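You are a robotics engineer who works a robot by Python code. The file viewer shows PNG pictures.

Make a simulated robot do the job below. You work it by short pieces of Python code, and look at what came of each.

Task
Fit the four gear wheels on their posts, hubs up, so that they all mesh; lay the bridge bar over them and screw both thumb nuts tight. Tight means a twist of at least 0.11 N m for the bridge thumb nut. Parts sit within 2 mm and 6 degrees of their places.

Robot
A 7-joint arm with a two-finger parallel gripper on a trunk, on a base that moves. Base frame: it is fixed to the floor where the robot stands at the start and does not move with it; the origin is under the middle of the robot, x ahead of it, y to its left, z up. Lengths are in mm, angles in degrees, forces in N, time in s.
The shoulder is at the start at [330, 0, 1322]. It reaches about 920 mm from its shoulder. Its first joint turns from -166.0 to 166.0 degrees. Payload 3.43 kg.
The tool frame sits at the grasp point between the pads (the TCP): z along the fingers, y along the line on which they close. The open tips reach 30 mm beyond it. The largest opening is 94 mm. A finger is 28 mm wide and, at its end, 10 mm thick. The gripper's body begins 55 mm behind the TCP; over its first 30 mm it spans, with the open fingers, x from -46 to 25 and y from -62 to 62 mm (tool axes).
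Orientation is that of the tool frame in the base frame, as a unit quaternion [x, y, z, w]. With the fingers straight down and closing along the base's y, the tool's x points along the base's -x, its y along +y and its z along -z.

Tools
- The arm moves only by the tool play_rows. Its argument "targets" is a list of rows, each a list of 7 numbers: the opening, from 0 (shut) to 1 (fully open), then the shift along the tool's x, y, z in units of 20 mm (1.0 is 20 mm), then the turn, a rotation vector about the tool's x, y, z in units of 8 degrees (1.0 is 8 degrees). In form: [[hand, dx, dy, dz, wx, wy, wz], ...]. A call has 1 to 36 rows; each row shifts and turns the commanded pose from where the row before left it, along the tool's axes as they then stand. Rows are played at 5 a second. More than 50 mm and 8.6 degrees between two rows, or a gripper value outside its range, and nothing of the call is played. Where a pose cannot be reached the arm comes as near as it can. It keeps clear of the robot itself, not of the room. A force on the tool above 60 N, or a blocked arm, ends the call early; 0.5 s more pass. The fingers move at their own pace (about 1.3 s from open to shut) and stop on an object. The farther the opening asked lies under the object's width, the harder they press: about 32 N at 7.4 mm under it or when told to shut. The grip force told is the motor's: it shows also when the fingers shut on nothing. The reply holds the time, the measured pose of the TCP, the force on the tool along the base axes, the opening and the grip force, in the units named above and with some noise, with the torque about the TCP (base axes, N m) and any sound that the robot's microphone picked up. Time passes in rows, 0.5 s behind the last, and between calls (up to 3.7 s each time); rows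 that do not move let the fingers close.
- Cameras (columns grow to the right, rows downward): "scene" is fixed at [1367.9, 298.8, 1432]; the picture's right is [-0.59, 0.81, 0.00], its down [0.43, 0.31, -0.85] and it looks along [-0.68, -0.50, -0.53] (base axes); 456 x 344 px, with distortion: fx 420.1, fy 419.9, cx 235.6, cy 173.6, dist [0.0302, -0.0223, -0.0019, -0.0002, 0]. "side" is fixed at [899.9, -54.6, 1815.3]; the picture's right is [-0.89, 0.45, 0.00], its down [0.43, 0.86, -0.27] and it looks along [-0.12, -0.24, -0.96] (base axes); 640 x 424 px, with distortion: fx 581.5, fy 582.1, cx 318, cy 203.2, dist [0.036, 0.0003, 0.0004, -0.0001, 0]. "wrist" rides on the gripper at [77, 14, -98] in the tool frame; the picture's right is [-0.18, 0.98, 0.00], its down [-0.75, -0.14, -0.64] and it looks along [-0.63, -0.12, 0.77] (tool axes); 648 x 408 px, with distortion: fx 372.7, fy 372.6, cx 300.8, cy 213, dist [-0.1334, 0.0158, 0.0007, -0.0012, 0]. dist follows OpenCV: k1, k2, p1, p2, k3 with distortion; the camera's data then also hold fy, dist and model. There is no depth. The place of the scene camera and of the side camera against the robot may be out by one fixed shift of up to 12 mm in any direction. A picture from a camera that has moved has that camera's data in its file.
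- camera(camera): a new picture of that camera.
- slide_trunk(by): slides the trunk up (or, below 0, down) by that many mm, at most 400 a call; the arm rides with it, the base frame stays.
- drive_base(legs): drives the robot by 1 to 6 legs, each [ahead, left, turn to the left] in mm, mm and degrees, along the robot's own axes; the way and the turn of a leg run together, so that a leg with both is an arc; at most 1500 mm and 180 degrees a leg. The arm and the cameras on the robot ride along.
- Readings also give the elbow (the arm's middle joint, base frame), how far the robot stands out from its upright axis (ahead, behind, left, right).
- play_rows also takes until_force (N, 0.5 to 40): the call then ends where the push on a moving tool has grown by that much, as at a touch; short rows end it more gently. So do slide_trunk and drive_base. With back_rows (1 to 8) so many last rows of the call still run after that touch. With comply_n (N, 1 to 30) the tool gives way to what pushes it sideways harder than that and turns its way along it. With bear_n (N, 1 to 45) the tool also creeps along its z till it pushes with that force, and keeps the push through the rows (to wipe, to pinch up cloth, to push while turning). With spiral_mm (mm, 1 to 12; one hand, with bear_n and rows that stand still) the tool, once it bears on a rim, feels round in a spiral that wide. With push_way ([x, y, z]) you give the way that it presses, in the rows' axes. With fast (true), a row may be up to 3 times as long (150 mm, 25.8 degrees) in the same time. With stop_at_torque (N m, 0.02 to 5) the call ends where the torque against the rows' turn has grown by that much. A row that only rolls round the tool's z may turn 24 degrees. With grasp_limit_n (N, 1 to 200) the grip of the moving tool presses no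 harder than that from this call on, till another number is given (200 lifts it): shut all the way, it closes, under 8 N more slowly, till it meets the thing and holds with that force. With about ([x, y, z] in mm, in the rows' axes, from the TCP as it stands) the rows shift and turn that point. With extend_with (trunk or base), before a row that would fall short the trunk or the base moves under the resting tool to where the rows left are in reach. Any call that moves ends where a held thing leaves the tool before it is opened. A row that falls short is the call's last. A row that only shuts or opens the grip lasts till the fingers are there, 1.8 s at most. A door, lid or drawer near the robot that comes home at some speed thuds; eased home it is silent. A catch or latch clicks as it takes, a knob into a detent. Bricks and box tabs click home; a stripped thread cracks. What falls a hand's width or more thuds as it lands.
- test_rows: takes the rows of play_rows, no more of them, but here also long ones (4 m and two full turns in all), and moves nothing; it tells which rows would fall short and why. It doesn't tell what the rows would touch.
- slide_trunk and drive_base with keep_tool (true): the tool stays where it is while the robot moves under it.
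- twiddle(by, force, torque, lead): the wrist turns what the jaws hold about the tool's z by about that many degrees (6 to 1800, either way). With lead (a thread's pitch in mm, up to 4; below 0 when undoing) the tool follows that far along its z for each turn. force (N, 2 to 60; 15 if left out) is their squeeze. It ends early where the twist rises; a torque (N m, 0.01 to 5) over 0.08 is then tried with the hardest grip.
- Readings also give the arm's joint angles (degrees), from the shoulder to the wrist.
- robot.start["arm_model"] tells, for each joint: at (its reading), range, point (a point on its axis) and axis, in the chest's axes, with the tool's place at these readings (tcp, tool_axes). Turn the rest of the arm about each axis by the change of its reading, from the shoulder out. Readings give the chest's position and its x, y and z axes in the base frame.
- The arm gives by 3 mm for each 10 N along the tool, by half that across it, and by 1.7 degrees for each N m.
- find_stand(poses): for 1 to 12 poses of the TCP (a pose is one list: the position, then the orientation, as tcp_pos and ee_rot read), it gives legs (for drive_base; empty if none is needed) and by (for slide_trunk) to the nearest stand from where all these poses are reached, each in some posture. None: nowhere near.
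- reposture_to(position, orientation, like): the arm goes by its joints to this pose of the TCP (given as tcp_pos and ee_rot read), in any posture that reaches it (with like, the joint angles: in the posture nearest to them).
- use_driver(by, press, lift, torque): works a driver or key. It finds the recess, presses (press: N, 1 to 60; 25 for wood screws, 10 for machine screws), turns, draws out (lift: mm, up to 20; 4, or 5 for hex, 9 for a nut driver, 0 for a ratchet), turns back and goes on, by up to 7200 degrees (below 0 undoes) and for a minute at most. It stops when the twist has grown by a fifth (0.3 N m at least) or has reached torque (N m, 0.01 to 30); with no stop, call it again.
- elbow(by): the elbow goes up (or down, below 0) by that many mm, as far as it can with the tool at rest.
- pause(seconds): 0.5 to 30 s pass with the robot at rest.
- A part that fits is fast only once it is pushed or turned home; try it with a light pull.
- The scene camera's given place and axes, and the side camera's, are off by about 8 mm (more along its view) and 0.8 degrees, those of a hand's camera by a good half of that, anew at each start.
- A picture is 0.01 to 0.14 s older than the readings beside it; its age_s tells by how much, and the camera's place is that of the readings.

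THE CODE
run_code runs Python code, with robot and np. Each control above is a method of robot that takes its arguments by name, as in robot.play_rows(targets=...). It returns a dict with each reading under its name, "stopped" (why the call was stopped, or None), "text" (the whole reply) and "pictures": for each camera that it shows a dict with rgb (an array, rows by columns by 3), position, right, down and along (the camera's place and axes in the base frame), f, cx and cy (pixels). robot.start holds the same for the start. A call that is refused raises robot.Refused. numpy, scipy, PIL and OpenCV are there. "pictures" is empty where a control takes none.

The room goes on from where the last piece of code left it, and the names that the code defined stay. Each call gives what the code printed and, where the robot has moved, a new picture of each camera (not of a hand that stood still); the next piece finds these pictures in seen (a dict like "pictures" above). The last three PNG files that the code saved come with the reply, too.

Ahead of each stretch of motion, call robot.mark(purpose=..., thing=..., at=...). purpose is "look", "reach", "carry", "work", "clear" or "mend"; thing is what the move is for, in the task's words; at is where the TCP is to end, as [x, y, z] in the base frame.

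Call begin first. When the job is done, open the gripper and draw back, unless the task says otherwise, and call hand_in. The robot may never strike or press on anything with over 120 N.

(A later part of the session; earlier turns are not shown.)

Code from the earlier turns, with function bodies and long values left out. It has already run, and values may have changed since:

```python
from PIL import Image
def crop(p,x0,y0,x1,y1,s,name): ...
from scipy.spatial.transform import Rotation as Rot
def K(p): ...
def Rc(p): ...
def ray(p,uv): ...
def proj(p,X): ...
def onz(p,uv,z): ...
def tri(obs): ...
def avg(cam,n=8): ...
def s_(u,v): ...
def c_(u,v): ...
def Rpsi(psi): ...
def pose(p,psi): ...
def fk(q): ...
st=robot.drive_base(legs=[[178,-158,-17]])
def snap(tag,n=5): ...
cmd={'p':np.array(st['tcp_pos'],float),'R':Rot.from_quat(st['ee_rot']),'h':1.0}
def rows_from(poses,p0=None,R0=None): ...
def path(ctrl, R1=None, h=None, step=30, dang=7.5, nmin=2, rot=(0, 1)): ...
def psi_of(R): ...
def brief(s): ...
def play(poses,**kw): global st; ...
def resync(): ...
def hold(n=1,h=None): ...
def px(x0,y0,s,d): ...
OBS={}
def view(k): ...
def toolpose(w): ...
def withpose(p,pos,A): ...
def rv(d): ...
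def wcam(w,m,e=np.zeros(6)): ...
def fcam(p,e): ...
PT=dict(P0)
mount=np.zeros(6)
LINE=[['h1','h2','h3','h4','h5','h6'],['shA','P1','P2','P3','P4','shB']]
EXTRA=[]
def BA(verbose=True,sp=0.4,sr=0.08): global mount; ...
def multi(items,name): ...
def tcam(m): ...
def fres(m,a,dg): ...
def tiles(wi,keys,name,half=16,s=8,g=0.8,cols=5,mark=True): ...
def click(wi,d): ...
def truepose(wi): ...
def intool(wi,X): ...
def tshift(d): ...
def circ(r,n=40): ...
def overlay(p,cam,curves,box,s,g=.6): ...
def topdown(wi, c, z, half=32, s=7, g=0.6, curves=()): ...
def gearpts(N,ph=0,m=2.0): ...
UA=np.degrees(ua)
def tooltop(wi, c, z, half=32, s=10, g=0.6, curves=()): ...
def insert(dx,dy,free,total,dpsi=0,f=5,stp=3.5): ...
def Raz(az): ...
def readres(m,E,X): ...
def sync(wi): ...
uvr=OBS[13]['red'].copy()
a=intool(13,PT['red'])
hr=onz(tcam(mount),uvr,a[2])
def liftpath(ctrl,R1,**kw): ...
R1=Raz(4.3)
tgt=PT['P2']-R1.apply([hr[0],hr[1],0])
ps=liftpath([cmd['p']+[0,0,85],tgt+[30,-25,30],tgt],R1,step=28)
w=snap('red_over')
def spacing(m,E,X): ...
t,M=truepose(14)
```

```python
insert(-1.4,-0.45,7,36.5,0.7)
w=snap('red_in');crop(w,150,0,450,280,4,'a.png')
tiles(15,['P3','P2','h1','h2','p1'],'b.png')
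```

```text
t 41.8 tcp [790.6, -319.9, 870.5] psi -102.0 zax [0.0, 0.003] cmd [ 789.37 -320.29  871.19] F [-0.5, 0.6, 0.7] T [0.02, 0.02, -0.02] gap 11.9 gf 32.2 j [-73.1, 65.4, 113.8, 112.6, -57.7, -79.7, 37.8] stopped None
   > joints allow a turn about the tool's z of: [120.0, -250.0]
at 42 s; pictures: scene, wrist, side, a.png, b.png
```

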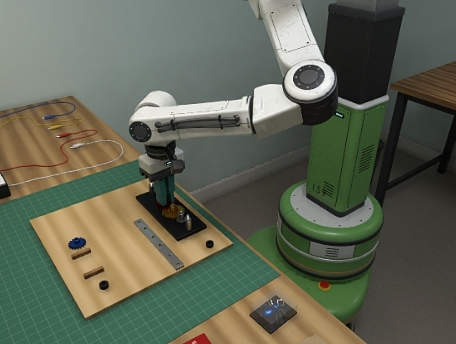

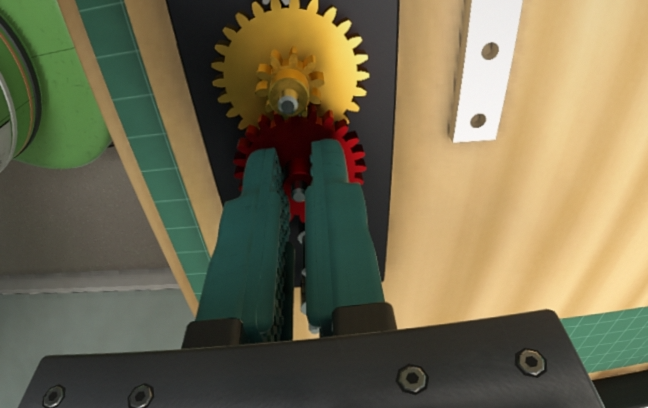

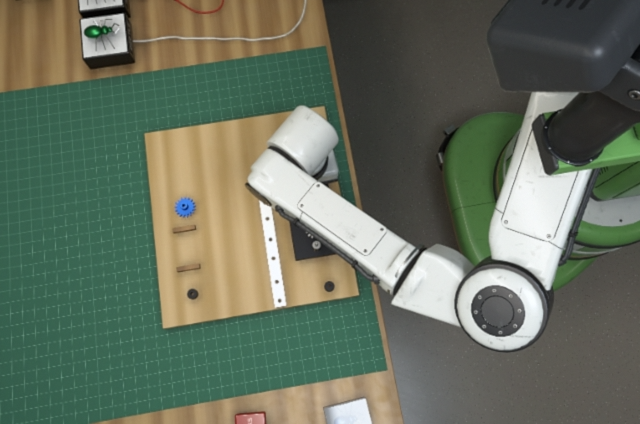

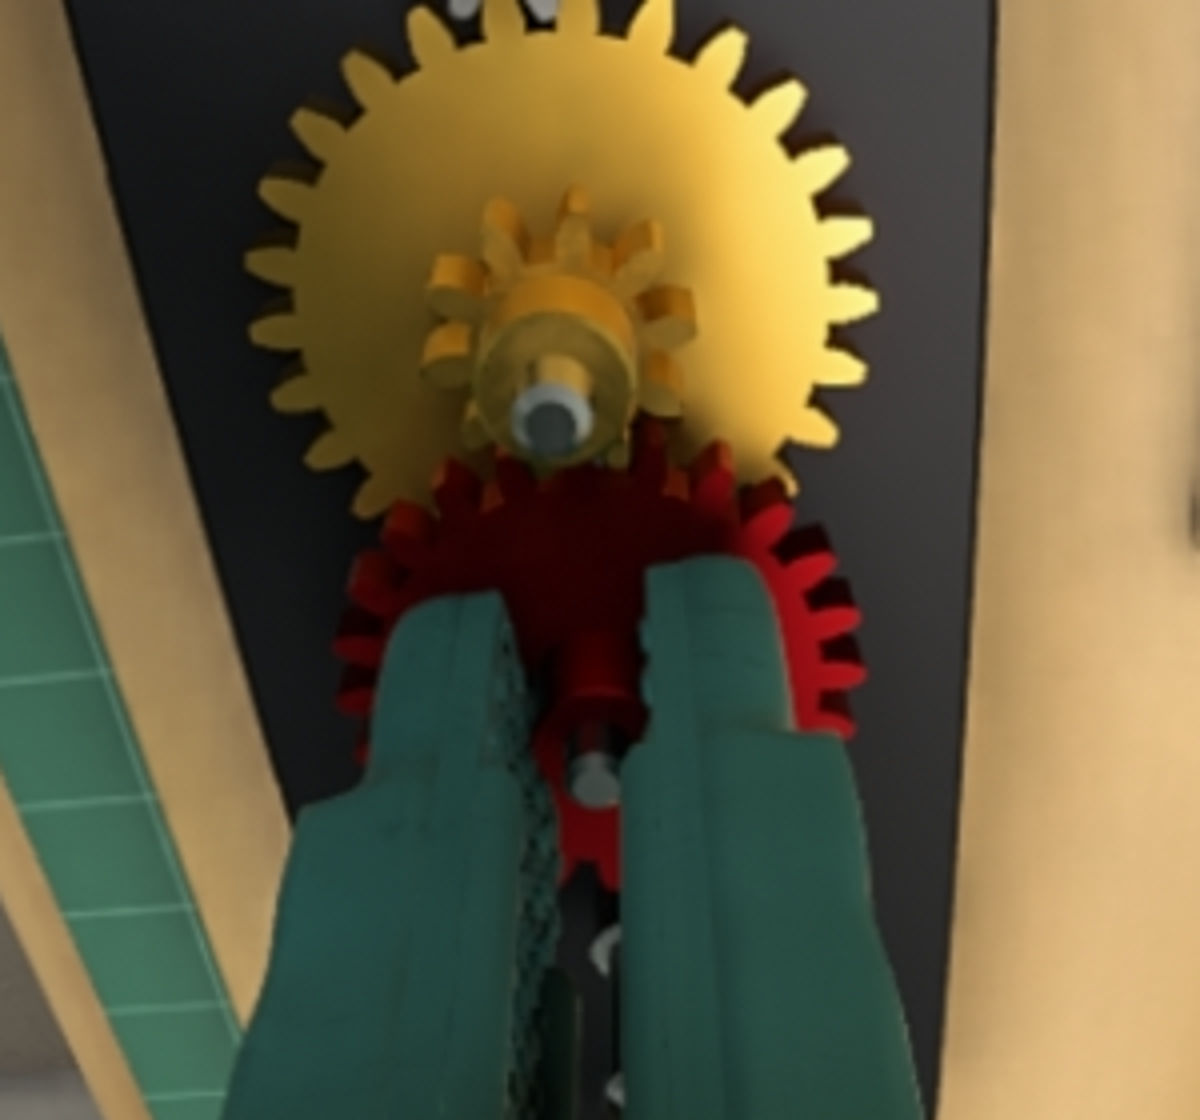

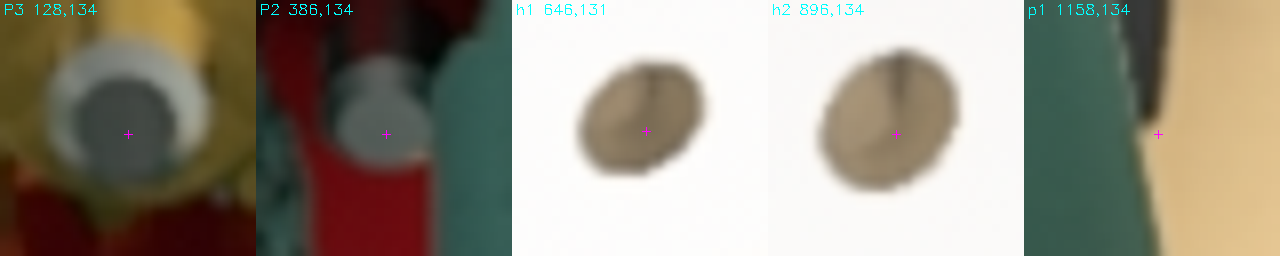

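```python
click(15,{'P3':(123,128),'P2':(384,130),'h1':(641,118),'h2':(888,121),'p1':(1159,123)})
BA(['P2','P1','blue'],sp=0.6,sr=0.12)
print(intool(15,PT['P2']))
robot.mark(purpose='clear',thing='red gear wheel',at=list(cmd['p']+[0,0,35]))
play(hold(1,h=0.24))
tgt=PT['blue']+[0,0,42]
robot.mark(purpose='reach',thing='blue gear wheel',at=list(PT['blue']+[0,0,22]))
play(path([cmd['p']+[0,0,60],cmd['p']+[35,-10,50],tgt+[0,0,45],tgt],Raz(2)))
w=snap('blue_near');crop(w,0,0,648,408,2,'a.png')
tiles(16,['blue','h1','h2','b1','p1'],'b.png')
Image.fromarray(topdown(16,PT['blue'],PT['blue'][2]-10,half=24,s=14,curves=[gearpts(17,UA)])).save('c.png')
```

```text
mount [ 1.78  0.62  9.64  0.13  0.3  -0.56] +- [0.26 0.22 0.37 0.07 0.07 0.07]
side [ 1.3   5.94  9.89  0.36 -0.06  0.68] rms 0.17 {}
scene [ 2.75 11.6  12.84  0.25  0.22 -0.19] rms 0.26 {}
w0 [-0.84 -1.12 -0.04  0.03  0.04  0.05] rms 0.23 {}
0 [-0.41 -0.38  0.32  0.    0.06  0.1 ] rms 0.23 {}
1 [-0.14 -0.53  1.    0.07  0.    0.04] rms 0.29 {'P3': [0.1, 0.8]}
2 [-0.36 -0.31 -0.62  0.03  0.06  0.  ] rms 0.17 {}
3 [ 0.08 -0.12 -1.04 -0.02  0.01  0.1 ] rms 0.09 {}
4 [-1.2   0.03 -0.78  0.03  0.15 -0.06] rms 0.17 {}
5 [ 0.02 -0.43  0.05 -0.09 -0.05  0.03] rms 0.17 {}
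6 [ 0.43 -0.54 -0.66  0.05  0.06  0.01] rms 0.26 {}
7 [-0.24 -0.27 -0.21  0.03 -0.03 -0.01] rms 0.17 {}
8 [-0.36  0.33 -0.52 -0.   -0.02 -0.1 ] rms 0.11 {}
10 [ 0.41 -0.63 -0.38 -0.04 -0.01 -0.05] rms 0.11 {}
11 [-0.55 -0.33  0.03 -0.   -0.08 -0.  ] rms 0.20 {}
12 [ 0.71  0.23 -0.28  0.03  0.02 -0.02] rms 0.09 {}
13 [ 0.26 -0.03 -0.18  0.03  0.    0.06] rms 0.09 {}
14 [ 0.09 -0.89  0.21 -0.06 -0.05 -0.04] rms 0.09 {}
15 [ 0.02 -0.28  0.14 -0.13 -0.08 -0.14] rms 0.13 {}
P2 [ 789.98 -319.2   854.53] [0.24 0.29 0.45]
P1 [ 778.48 -358.77  854.51] [0.29 0.32 0.45]
blue [ 997.79 -391.79  826.99] [0.35 0.51 0.6 ]
[-0.26 -0.33 16.93]
t 42.8 tcp [790.7, -319.8, 870.2] psi -102.0 zax [0.0, 0.003] cmd [ 789.37 -320.29  871.19] F [0.1, -0.3, -0.5] T [0.01, -0.02, 0.0] gap 23.0 gf 0.0 j [-73.1, 65.4, 113.8, 112.6, -57.7, -79.7, 37.8] stopped None
   > mean force: [-0.28, -0.12, 0.61]
   > joints allow a turn about the tool's z of: [120.0, -250.0]
t 45.4 tcp [998.3, -392.2, 868.5] psi -104.9 zax [0.004, 0.001] cmd [ 997.79 -391.79  868.99] F [0.5, 0.9, 0.0] T [0.04, -0.04, 0.0] gap 23.0 gf 0.1 j [-43.5, 65.3, 94.8, 66.3, -68.5, -76.2, 62.0] stopped None
   > joints allow a turn about the tool's z of: [110.0, -250.0]
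at 45 s; pictures: scene, wrist, side, a.png, b.png, c.png
```

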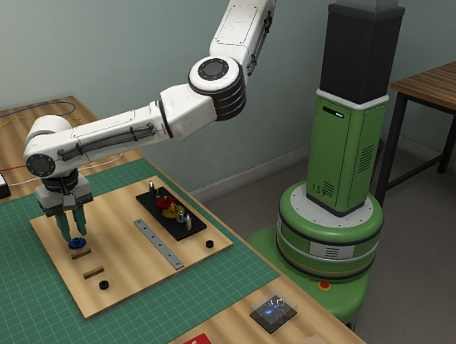

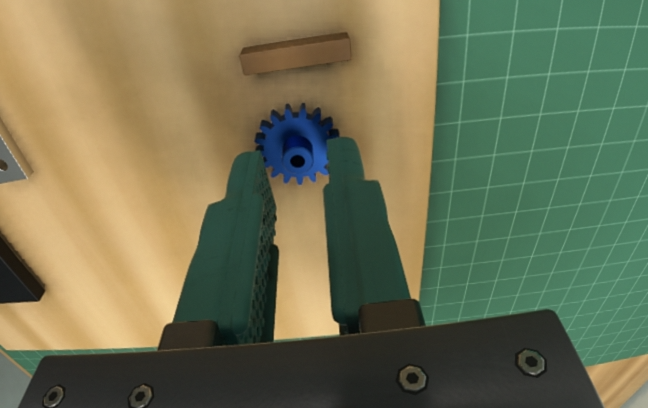

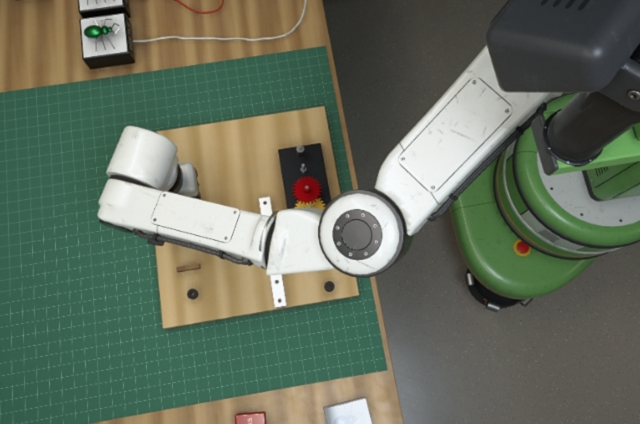

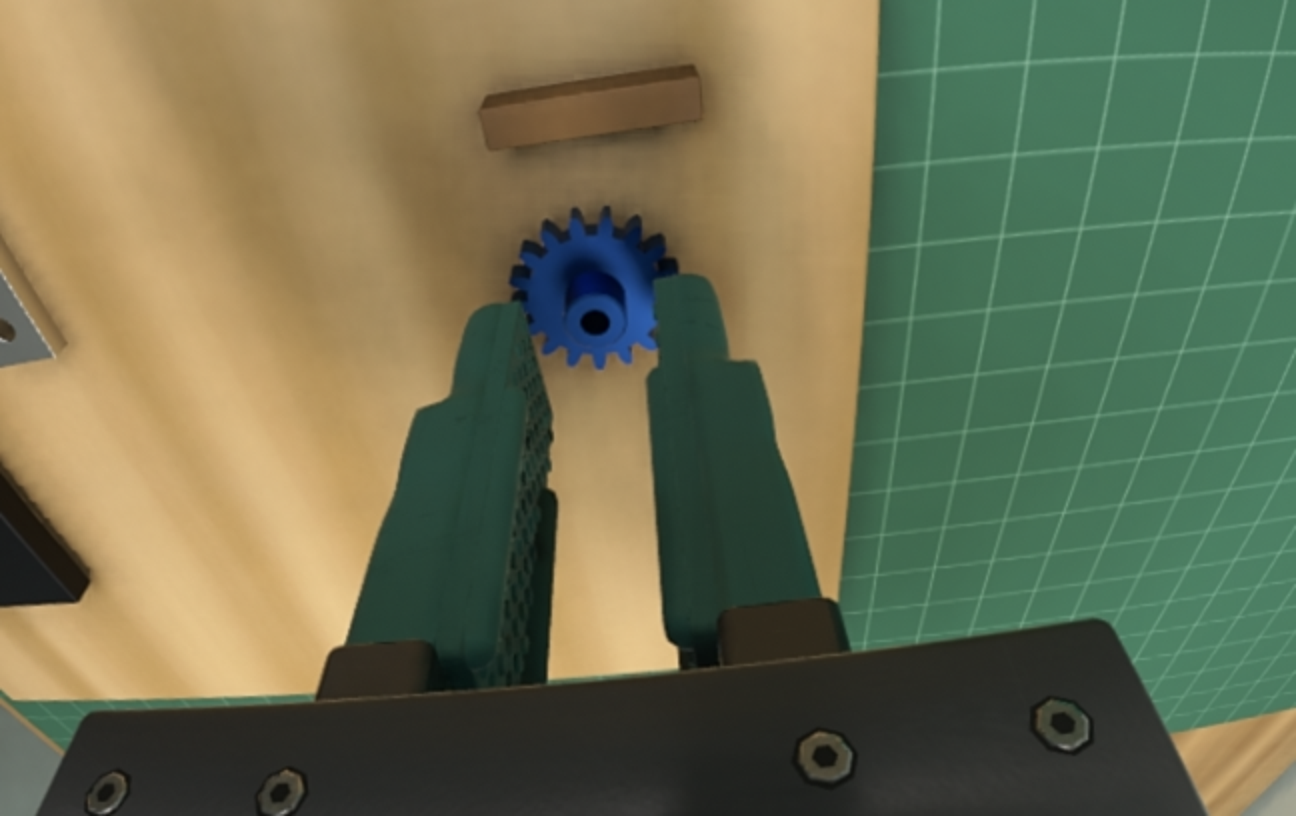

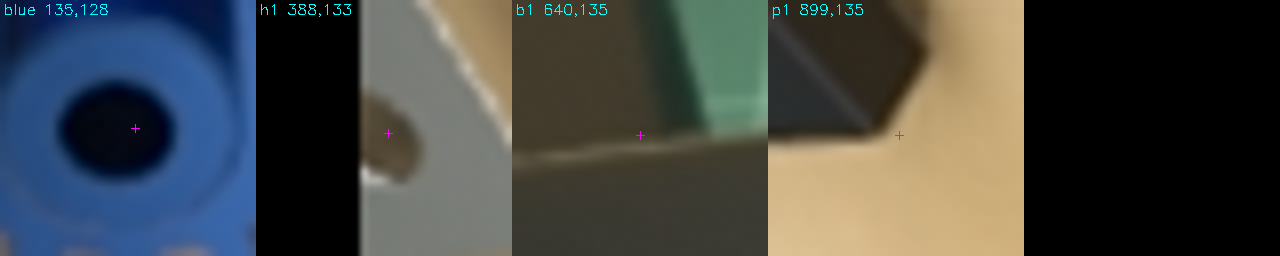

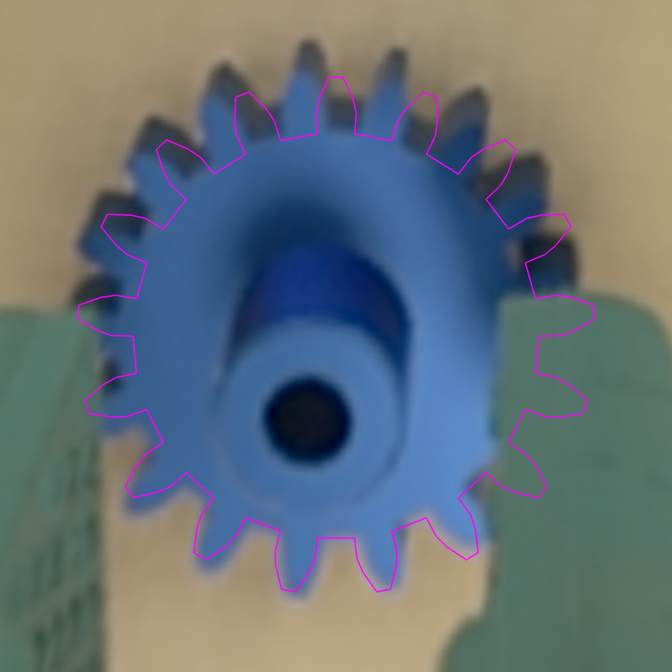

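```python
click(16,{'blue':(117,131),'p1':(881,137)})
BA(['blue'],sp=0.6,sr=0.12)
t,M=truepose(16);print(t-cmd['p'],intool(16,PT['blue']));cmd['p']=t.copy()
play(path([PT['blue']+[0,0,21.3]],Raz(0),h=0.24,step=6),until_force=4)
if st['stopped'] is None:
    play(hold(1,h=0.0))
w=snap('blue_grip');crop(w,0,0,648,408,2,'a.png')
tiles(17,['blue','p1','h1'],'b.png')
```

```text
mount [ 1.78  0.59  9.64  0.11  0.31 -0.56] +- [0.26 0.21 0.37 0.06 0.07 0.07]
side [ 0.99  5.89  9.55  0.36 -0.08  0.68] rms 0.17 {}
scene [ 2.52 11.35 12.72  0.25  0.21 -0.2 ] rms 0.26 {}
w0 [-0.71 -1.29 -0.02  0.02  0.04  0.04] rms 0.23 {}
0 [-0.41 -0.41  0.29 -0.01  0.06  0.09] rms 0.23 {}
1 [-0.2  -0.55  1.03  0.07  0.01  0.04] rms 0.29 {'P3': [0.1, 0.8]}
2 [-0.43 -0.33 -0.57  0.03  0.07 -0.  ] rms 0.17 {}
3 [ 0.02 -0.14 -0.97 -0.02  0.02  0.09] rms 0.09 {}
4 [-1.22  0.02 -0.78  0.03  0.15 -0.06] rms 0.18 {}
5 [ 0.02 -0.44  0.07 -0.09 -0.05  0.03] rms 0.17 {}
6 [ 0.43 -0.55 -0.64  0.05  0.06  0.01] rms 0.26 {}
7 [-0.29 -0.2  -0.16  0.03 -0.03 -0.01] rms 0.17 {}
8 [-0.41  0.41 -0.46 -0.   -0.02 -0.11] rms 0.12 {}
10 [ 0.39 -0.63 -0.38 -0.04 -0.01 -0.06] rms 0.11 {}
11 [-0.54 -0.33  0.04 -0.   -0.08 -0.01] rms 0.20 {}
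12 [ 0.64  0.25 -0.28  0.03  0.02 -0.03] rms 0.08 {}
13 [ 0.2  -0.01 -0.17  0.03  0.    0.06] rms 0.09 {}
14 [ 0.08 -0.87  0.21 -0.06 -0.05 -0.04] rms 0.09 {}
15 [ 0.02 -0.26  0.16 -0.13 -0.08 -0.14] rms 0.13 {}
16 [ 0.53 -0.55 -0.47 -0.   -0.04  0.07] rms 0.07 {}
blue [ 997.64 -391.68  827.19] [0.28 0.44 0.56]
[ 0.8   0.16 -0.5 ] [-0.33 -1.06 41.29]
t 46.8 tcp [998.1, -392.3, 849.9] psi -106.8 zax [0.004, 0.001] cmd [ 997.64 -391.68  848.49] F [0.2, 0.0, -0.9] T [-0.03, 0.01, 0.02] gap 23.0 gf 0.0 j [-42.6, 64.4, 96.3, 63.9, -68.8, -73.6, 64.5] stopped None
   > joints allow a turn about the tool's z of: [110.0, -250.0]
t 47.8 tcp [998.3, -392.4, 849.4] psi -106.8 zax [0.004, 0.001] cmd [ 997.64 -391.68  848.49] F [0.0, -0.1, -0.2] T [-0.02, -0.01, -0.02] gap 12.2 gf 32.1 j [-42.6, 64.3, 96.3, 63.7, -68.8, -73.6, 64.6] stopped None
   > mean force: [0.04, 0.23, 0.16]
   > joints allow a turn about the tool's z of: [110.0, -250.0]
at 48 s; pictures: scene, wrist, side, a.png, b.png
```

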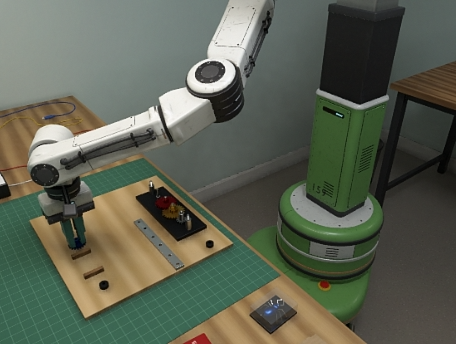

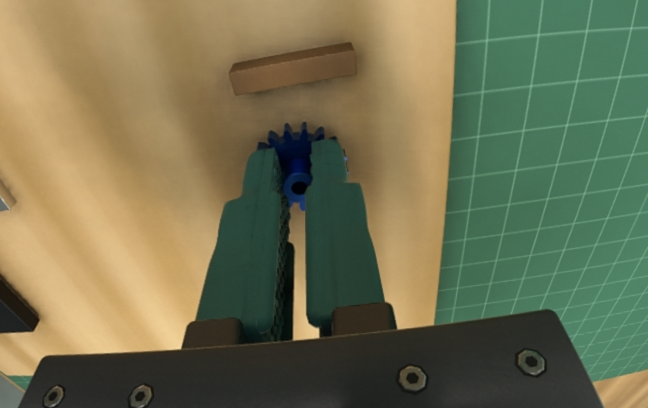

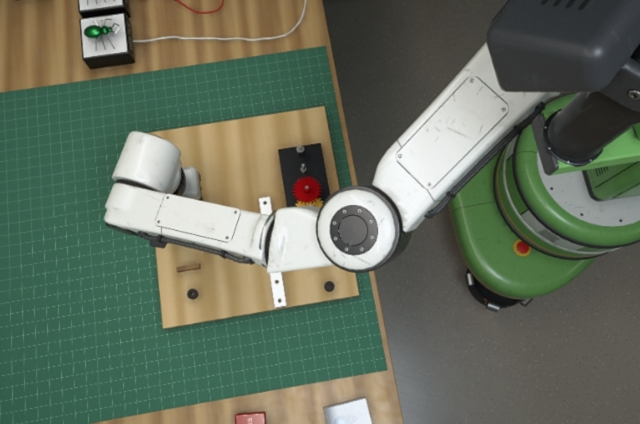

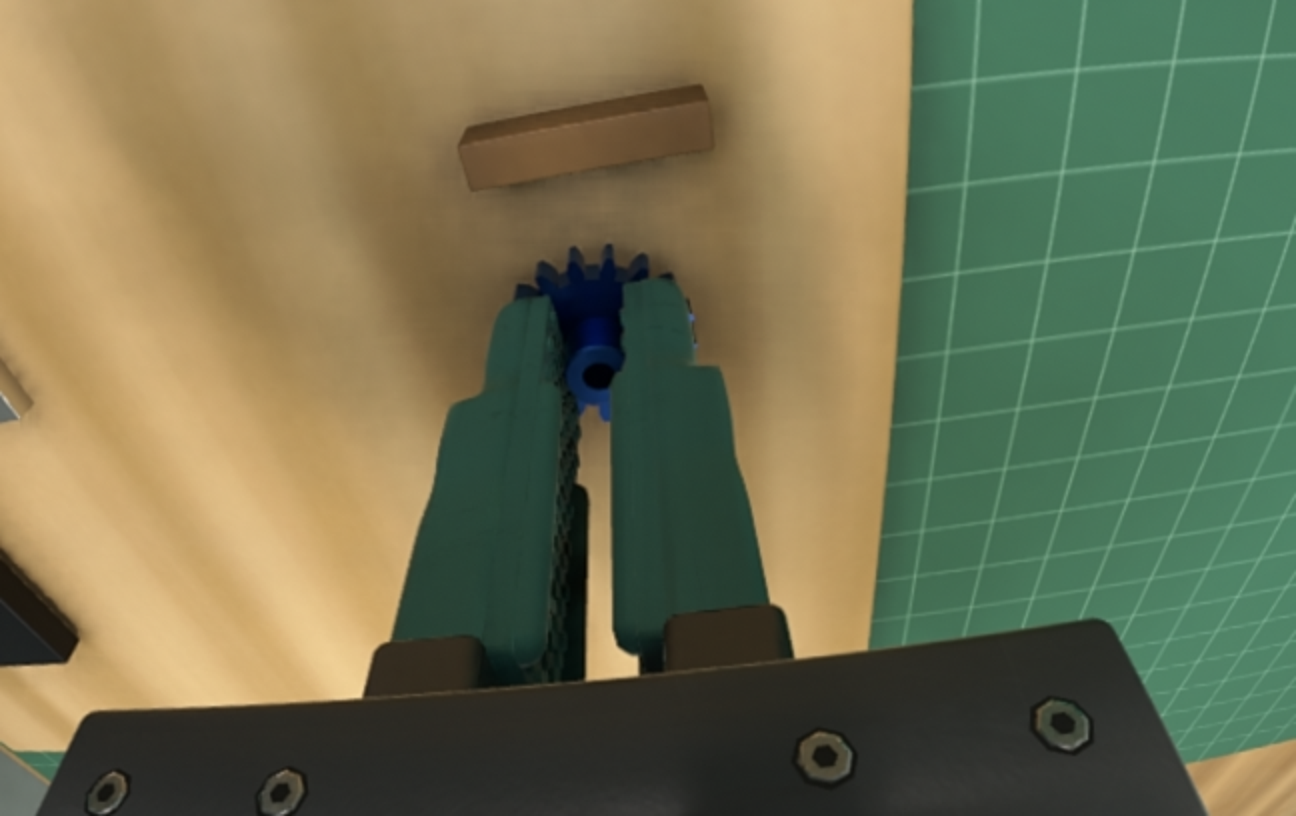

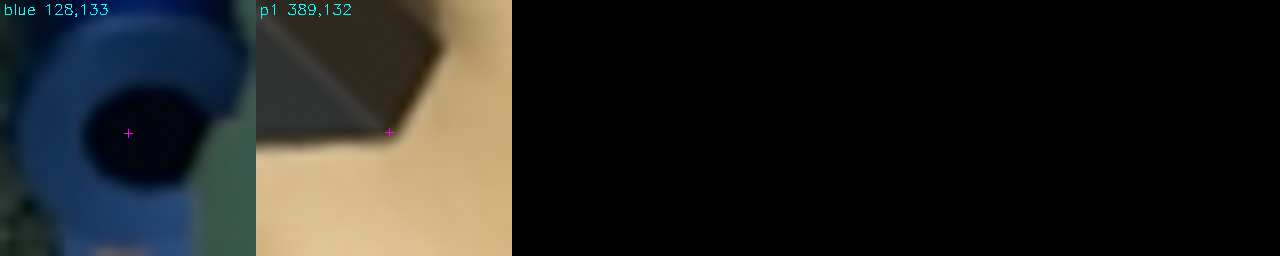

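```python
import io,contextlib
def qBA(keys):
    f=io.StringIO()
    with contextlib.redirect_stdout(f):BA(keys,sp=0.6,sr=0.12)
    L=f.getvalue().strip().split('\n');print('\n'.join([L[0]]+L[-len(keys)-2:]))
click(17,{'blue':(147,137),'p1':(395,139)});uvb=OBS[17].pop('blue')
qBA(['blue','P1'])
a=intool(17,PT['blue']);hb=onz(tcam(mount),uvb,a[2]);print(a,hb,truepose(17)[0]-cmd['p'])
R1=Raz(8.3)
tgt=PT['P1']-R1.apply([hb[0],hb[1],0])-[0,1,0];tgt[2]=PT['P1'][2]+hb[2]+16+15
robot.mark(purpose='carry',thing='blue gear wheel',at=[tgt[0],tgt[1],871])
play(liftpath([cmd['p']+[0,0,85],tgt+[40,-10,30],tgt],R1,step=28))
w=snap('blue_over');crop(w,0,0,648,408,2,'a.png')
tiles(18,['P2','P3','c1','h1','h2','p1','p2','b1','b2','sA'],'b.png')
```

```text
mount [ 1.77  0.59  9.64  0.1   0.31 -0.55] +- [0.26 0.21 0.37 0.06 0.06 0.07]
16 [ 0.53 -0.6  -0.45 -0.   -0.04  0.08] rms 0.07 {}
17 [-0.07  0.29  0.    0.01 -0.04 -0.07] rms 0.08 {}
blue [ 997.64 -391.74  827.2 ] [0.28 0.43 0.55]
P1 [ 778.48 -358.71  854.57] [0.29 0.31 0.45]
[ 0.15 -0.83 21.77] [ 0.13 -0.14 21.77] [ 0.68 -0.45  0.48]
t 50.7 tcp [778.4, -360.4, 908.0] psi -98.9 zax [0.004, -0.005] cmd [ 778.59 -359.86  907.34] F [-0.6, 0.7, -0.8] T [0.0, 0.0, 0.03] gap 12.2 gf 31.6 j [-67.4, 65.6, 109.4, 117.4, -59.4, -85.2, 26.9] stopped None
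   > joints allow a turn about the tool's z of: [120.0, -230.0]
at 51 s; pictures: scene, wrist, side, a.png, b.png
```

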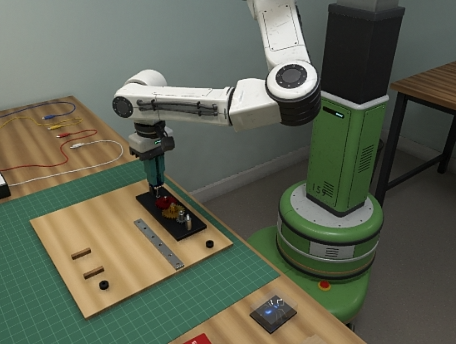

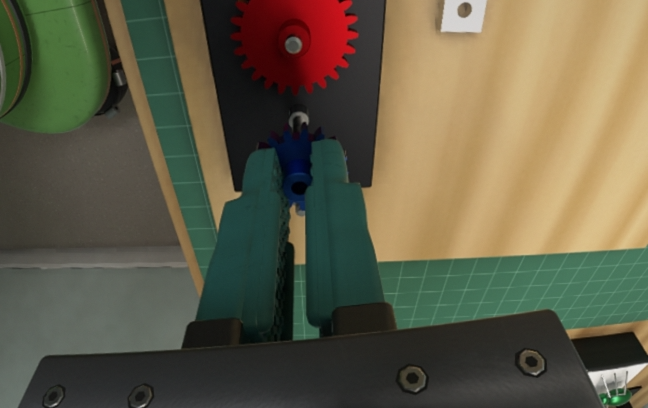

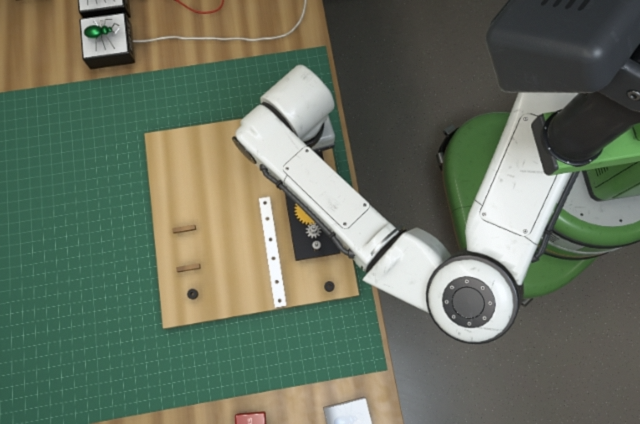

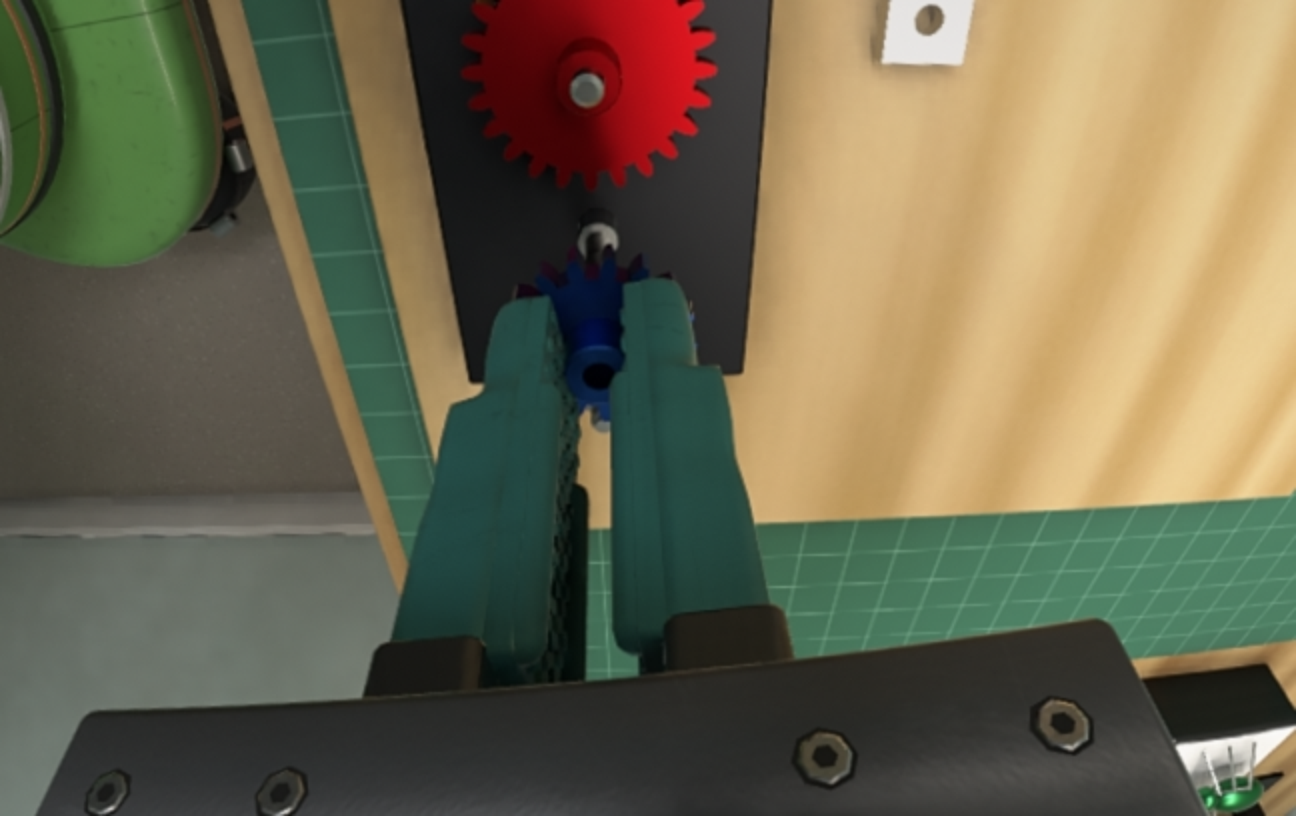

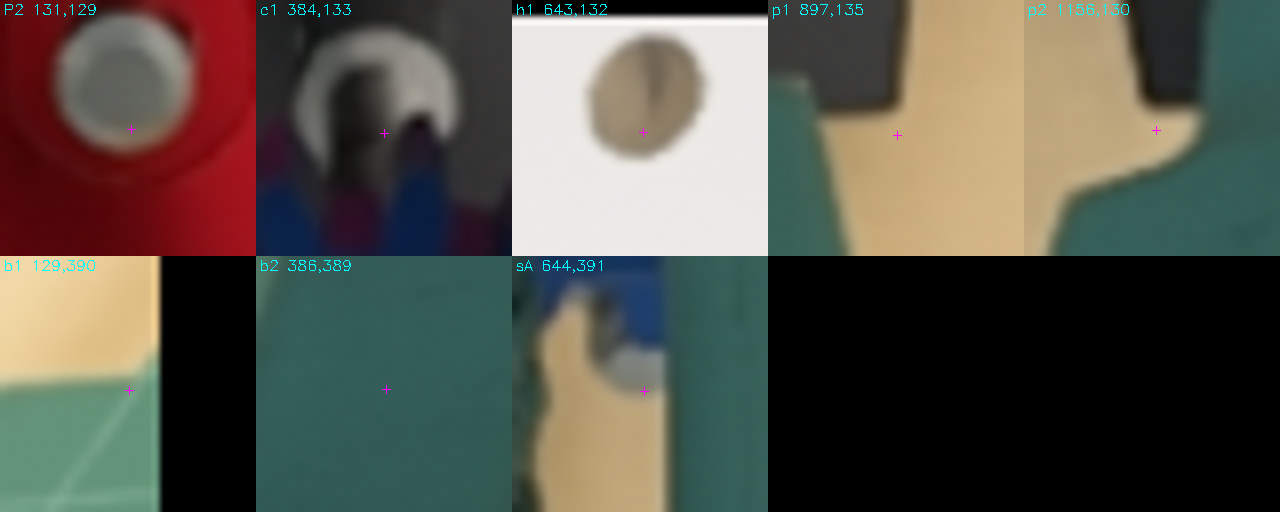

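```python
click(18,{'P2':(122,89),'c1':(377,104),'h1':(646,96),'p1':(900,111),'p2':(1144,109),'b1':(137,373),'sA':(642,371)})
qBA(['P1','P2','sA'])
t,M=truepose(18);print(t-cmd['p'],'post in tool',intool(18,PT['P1']),intool(18,PT['c1']),'held',hb,'tool az',psi_of(Rot.from_matrix(M))+180-UA)
Image.fromarray(np.hstack([tooltop(18,hb,hb[2]+10,half=20,s=16,g=.5,curves=[gearpts(17,4.7)]),topdown(18,PT['P2'],PT['c2'][2]+6,s=10,g=.9,curves=[gearpts(24,UA-1.6)])])).save('a.png')
```

```text
mount [ 1.77  0.59  9.65  0.1   0.3  -0.54] +- [0.26 0.21 0.37 0.06 0.06 0.07]
17 [-0.07  0.31  0.01  0.01 -0.04 -0.07] rms 0.09 {}
18 [-0.37 -1.81 -0.23 -0.09 -0.02 -0.05] rms 0.14 {}
P1 [ 778.45 -358.64  854.6 ] [0.26 0.3  0.44]
P2 [ 789.99 -319.11  854.63] [0.23 0.28 0.44]
sA [ 769.12 -389.91  862.5 ] [0.28 0.32 0.44]
[0.   0.49 0.93] post in tool [ 0.94 -0.34 53.66] [ 1.04 -0.36 75.45] held [ 0.13 -0.14 21.77] tool az 7.620536639999415
at 51 s; pictures: a.png
```

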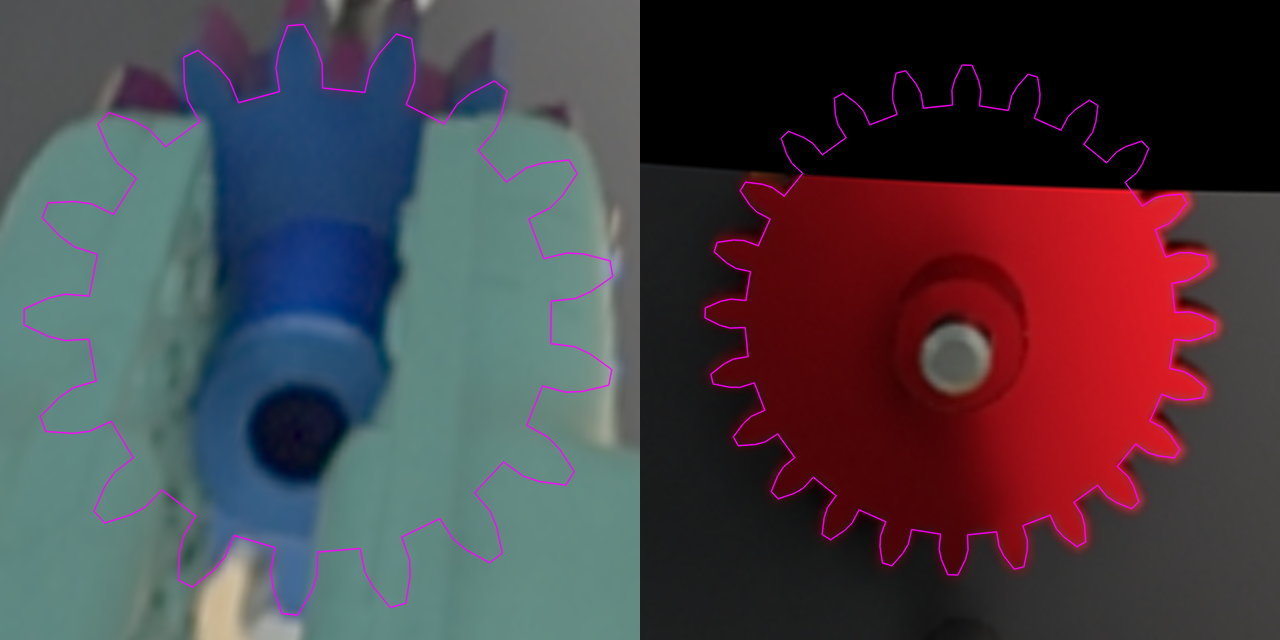

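```python
insert(0.8,-0.2,8,38.8,0.3)
w=snap('blue_in');crop(w,150,0,450,280,4,'a.png')
tiles(19,['P2','P1','h1','p1','p2'],'b.png')
```

```text
t 52.4 tcp [779.0, -357.2, 892.7] psi -98.3 zax [-0.002, -0.001] cmd [ 778.51 -359.04  868.54] F [-0.1, -0.3, 1.3] T [-0.03, 0.0, -0.02] gap 12.2 gf 32.3 j [-67.9, 64.6, 110.8, 115.7, -58.1, -83.8, 27.6] stopped stopped in row 6: the force on the tool changed by as much as was asked; the commanded pose now lies on the row's line, as far along as the tool got
   > joints allow a turn about the tool's z of: [130.0, -230.0]
   > stopped in row 6: the force on the tool changed by as much as was asked; the commanded pose now lies on the row's line, as far along as the tool got
at 52 s; pictures: scene, wrist, side, a.png, b.png
```

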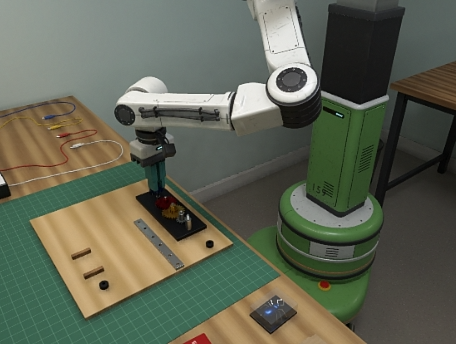

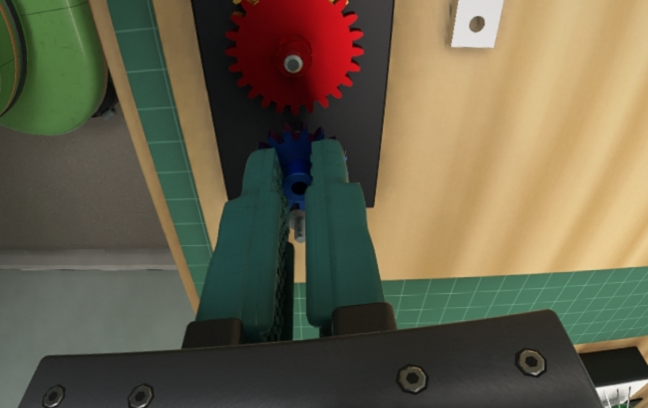

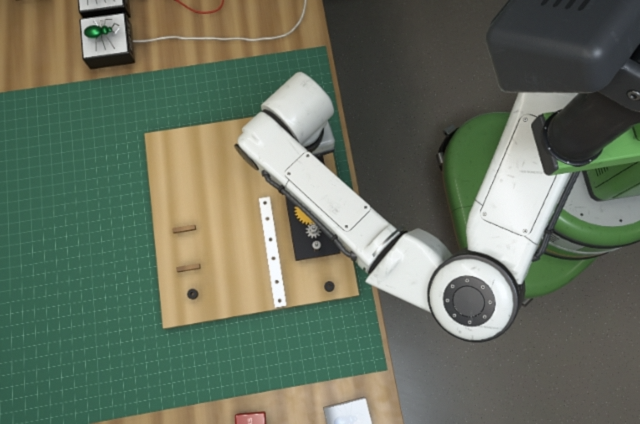

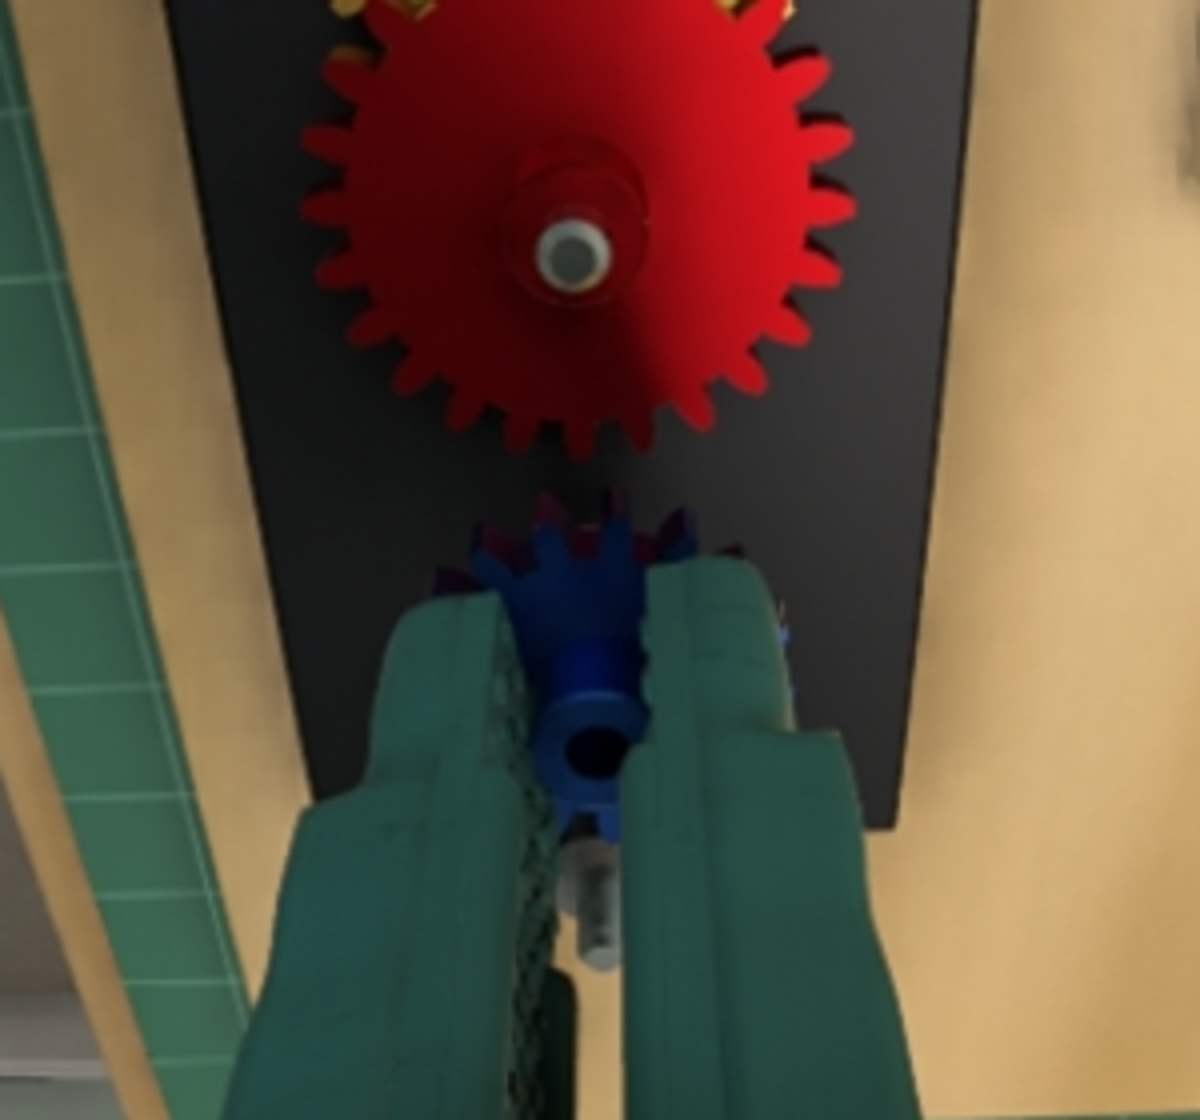

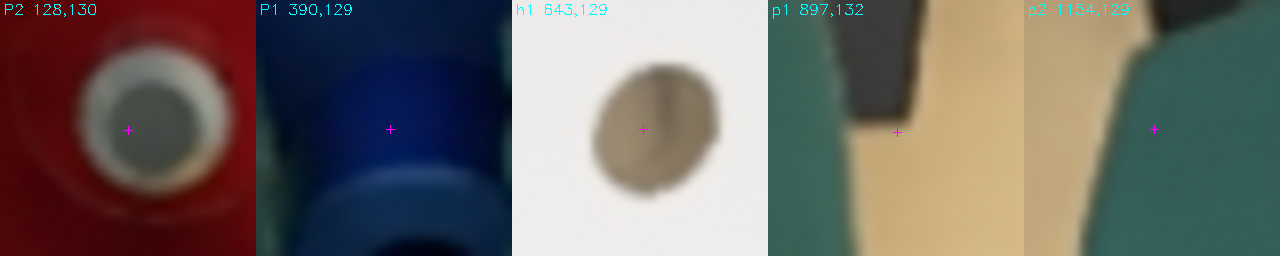

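```python
click(19,{'P2':(153,128),'h1':(656,130),'p1':(912,124)})
OBS[19].update(px(150,0,4,{'sA':(600,955)}))
qBA(['P1','P2'])
t,M=truepose(19);print(t,'post in tool',intool(19,PT['P1']),intool(19,PT['c1']),'held',hb,onz(tcam(mount),px(150,0,4,{'a':(598,752)})['a'],hb[2]),'tool az',psi_of(Rot.from_matrix(M))+180-UA)
```

```text
mount [ 1.8   0.59  9.64  0.1   0.3  -0.55] +- [0.26 0.2  0.37 0.06 0.06 0.07]
18 [-0.41 -1.83 -0.31 -0.07 -0.05 -0.06] rms 0.18 {}
19 [-0.79  0.42  0.93 -0.02  0.1   0.05] rms 0.26 {}
P1 [ 778.44 -358.63  854.57] [0.25 0.3  0.44]
P2 [ 790.   -319.14  854.6 ] [0.22 0.27 0.44]
[ 779.53 -357.59  892.64] post in tool [-1.07 -0.96 38.08] [-1.   -0.97 59.89] held [ 0.13 -0.14 21.77] [ 0.15 -0.07 21.77] tool az 8.16663756513924
at 52 s; pictures: none, as the robot has not moved
```

```python
cmd['p']=t.copy()
a=tshift([-1.15,-0.85,0]);b=tshift([-1.15,-0.85,23])
ps=[(tshift([-0.7,-0.5,-0.3]),cmd['R'],0),(a,cmd['R'],0)]+[(a+(b-a)*i/7,cmd['R'],0) for i in range(1,8)]
play(ps,until_force=5)
w=snap('blue_in2');crop(w,150,0,450,280,4,'a.png')
tiles(20,['P2','P1','h1','p1','sA'],'b.png')
```

```text
t 54.9 tcp [778.4, -359.9, 873.1] psi -98.3 zax [0.007, 0.001] cmd [ 778.53 -358.61  869.64] F [2.1, 1.7, 0.5] T [0.05, -0.01, 0.01] gap 12.2 gf 32.0 j [-67.7, 63.2, 112.7, 114.0, -55.8, -82.4, 27.8] stopped stopped in row 9: the force on the tool changed by as much as was asked; the commanded pose now lies on the row's line, as far along as the tool got
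   > joints allow a turn about the tool's z of: [140.0, -240.0]
   > stopped in row 9: the force on the tool changed by as much as was asked; the commanded pose now lies on the row's line, as far along as the tool got
at 55 s; pictures: scene, wrist, side, a.png, b.png
```

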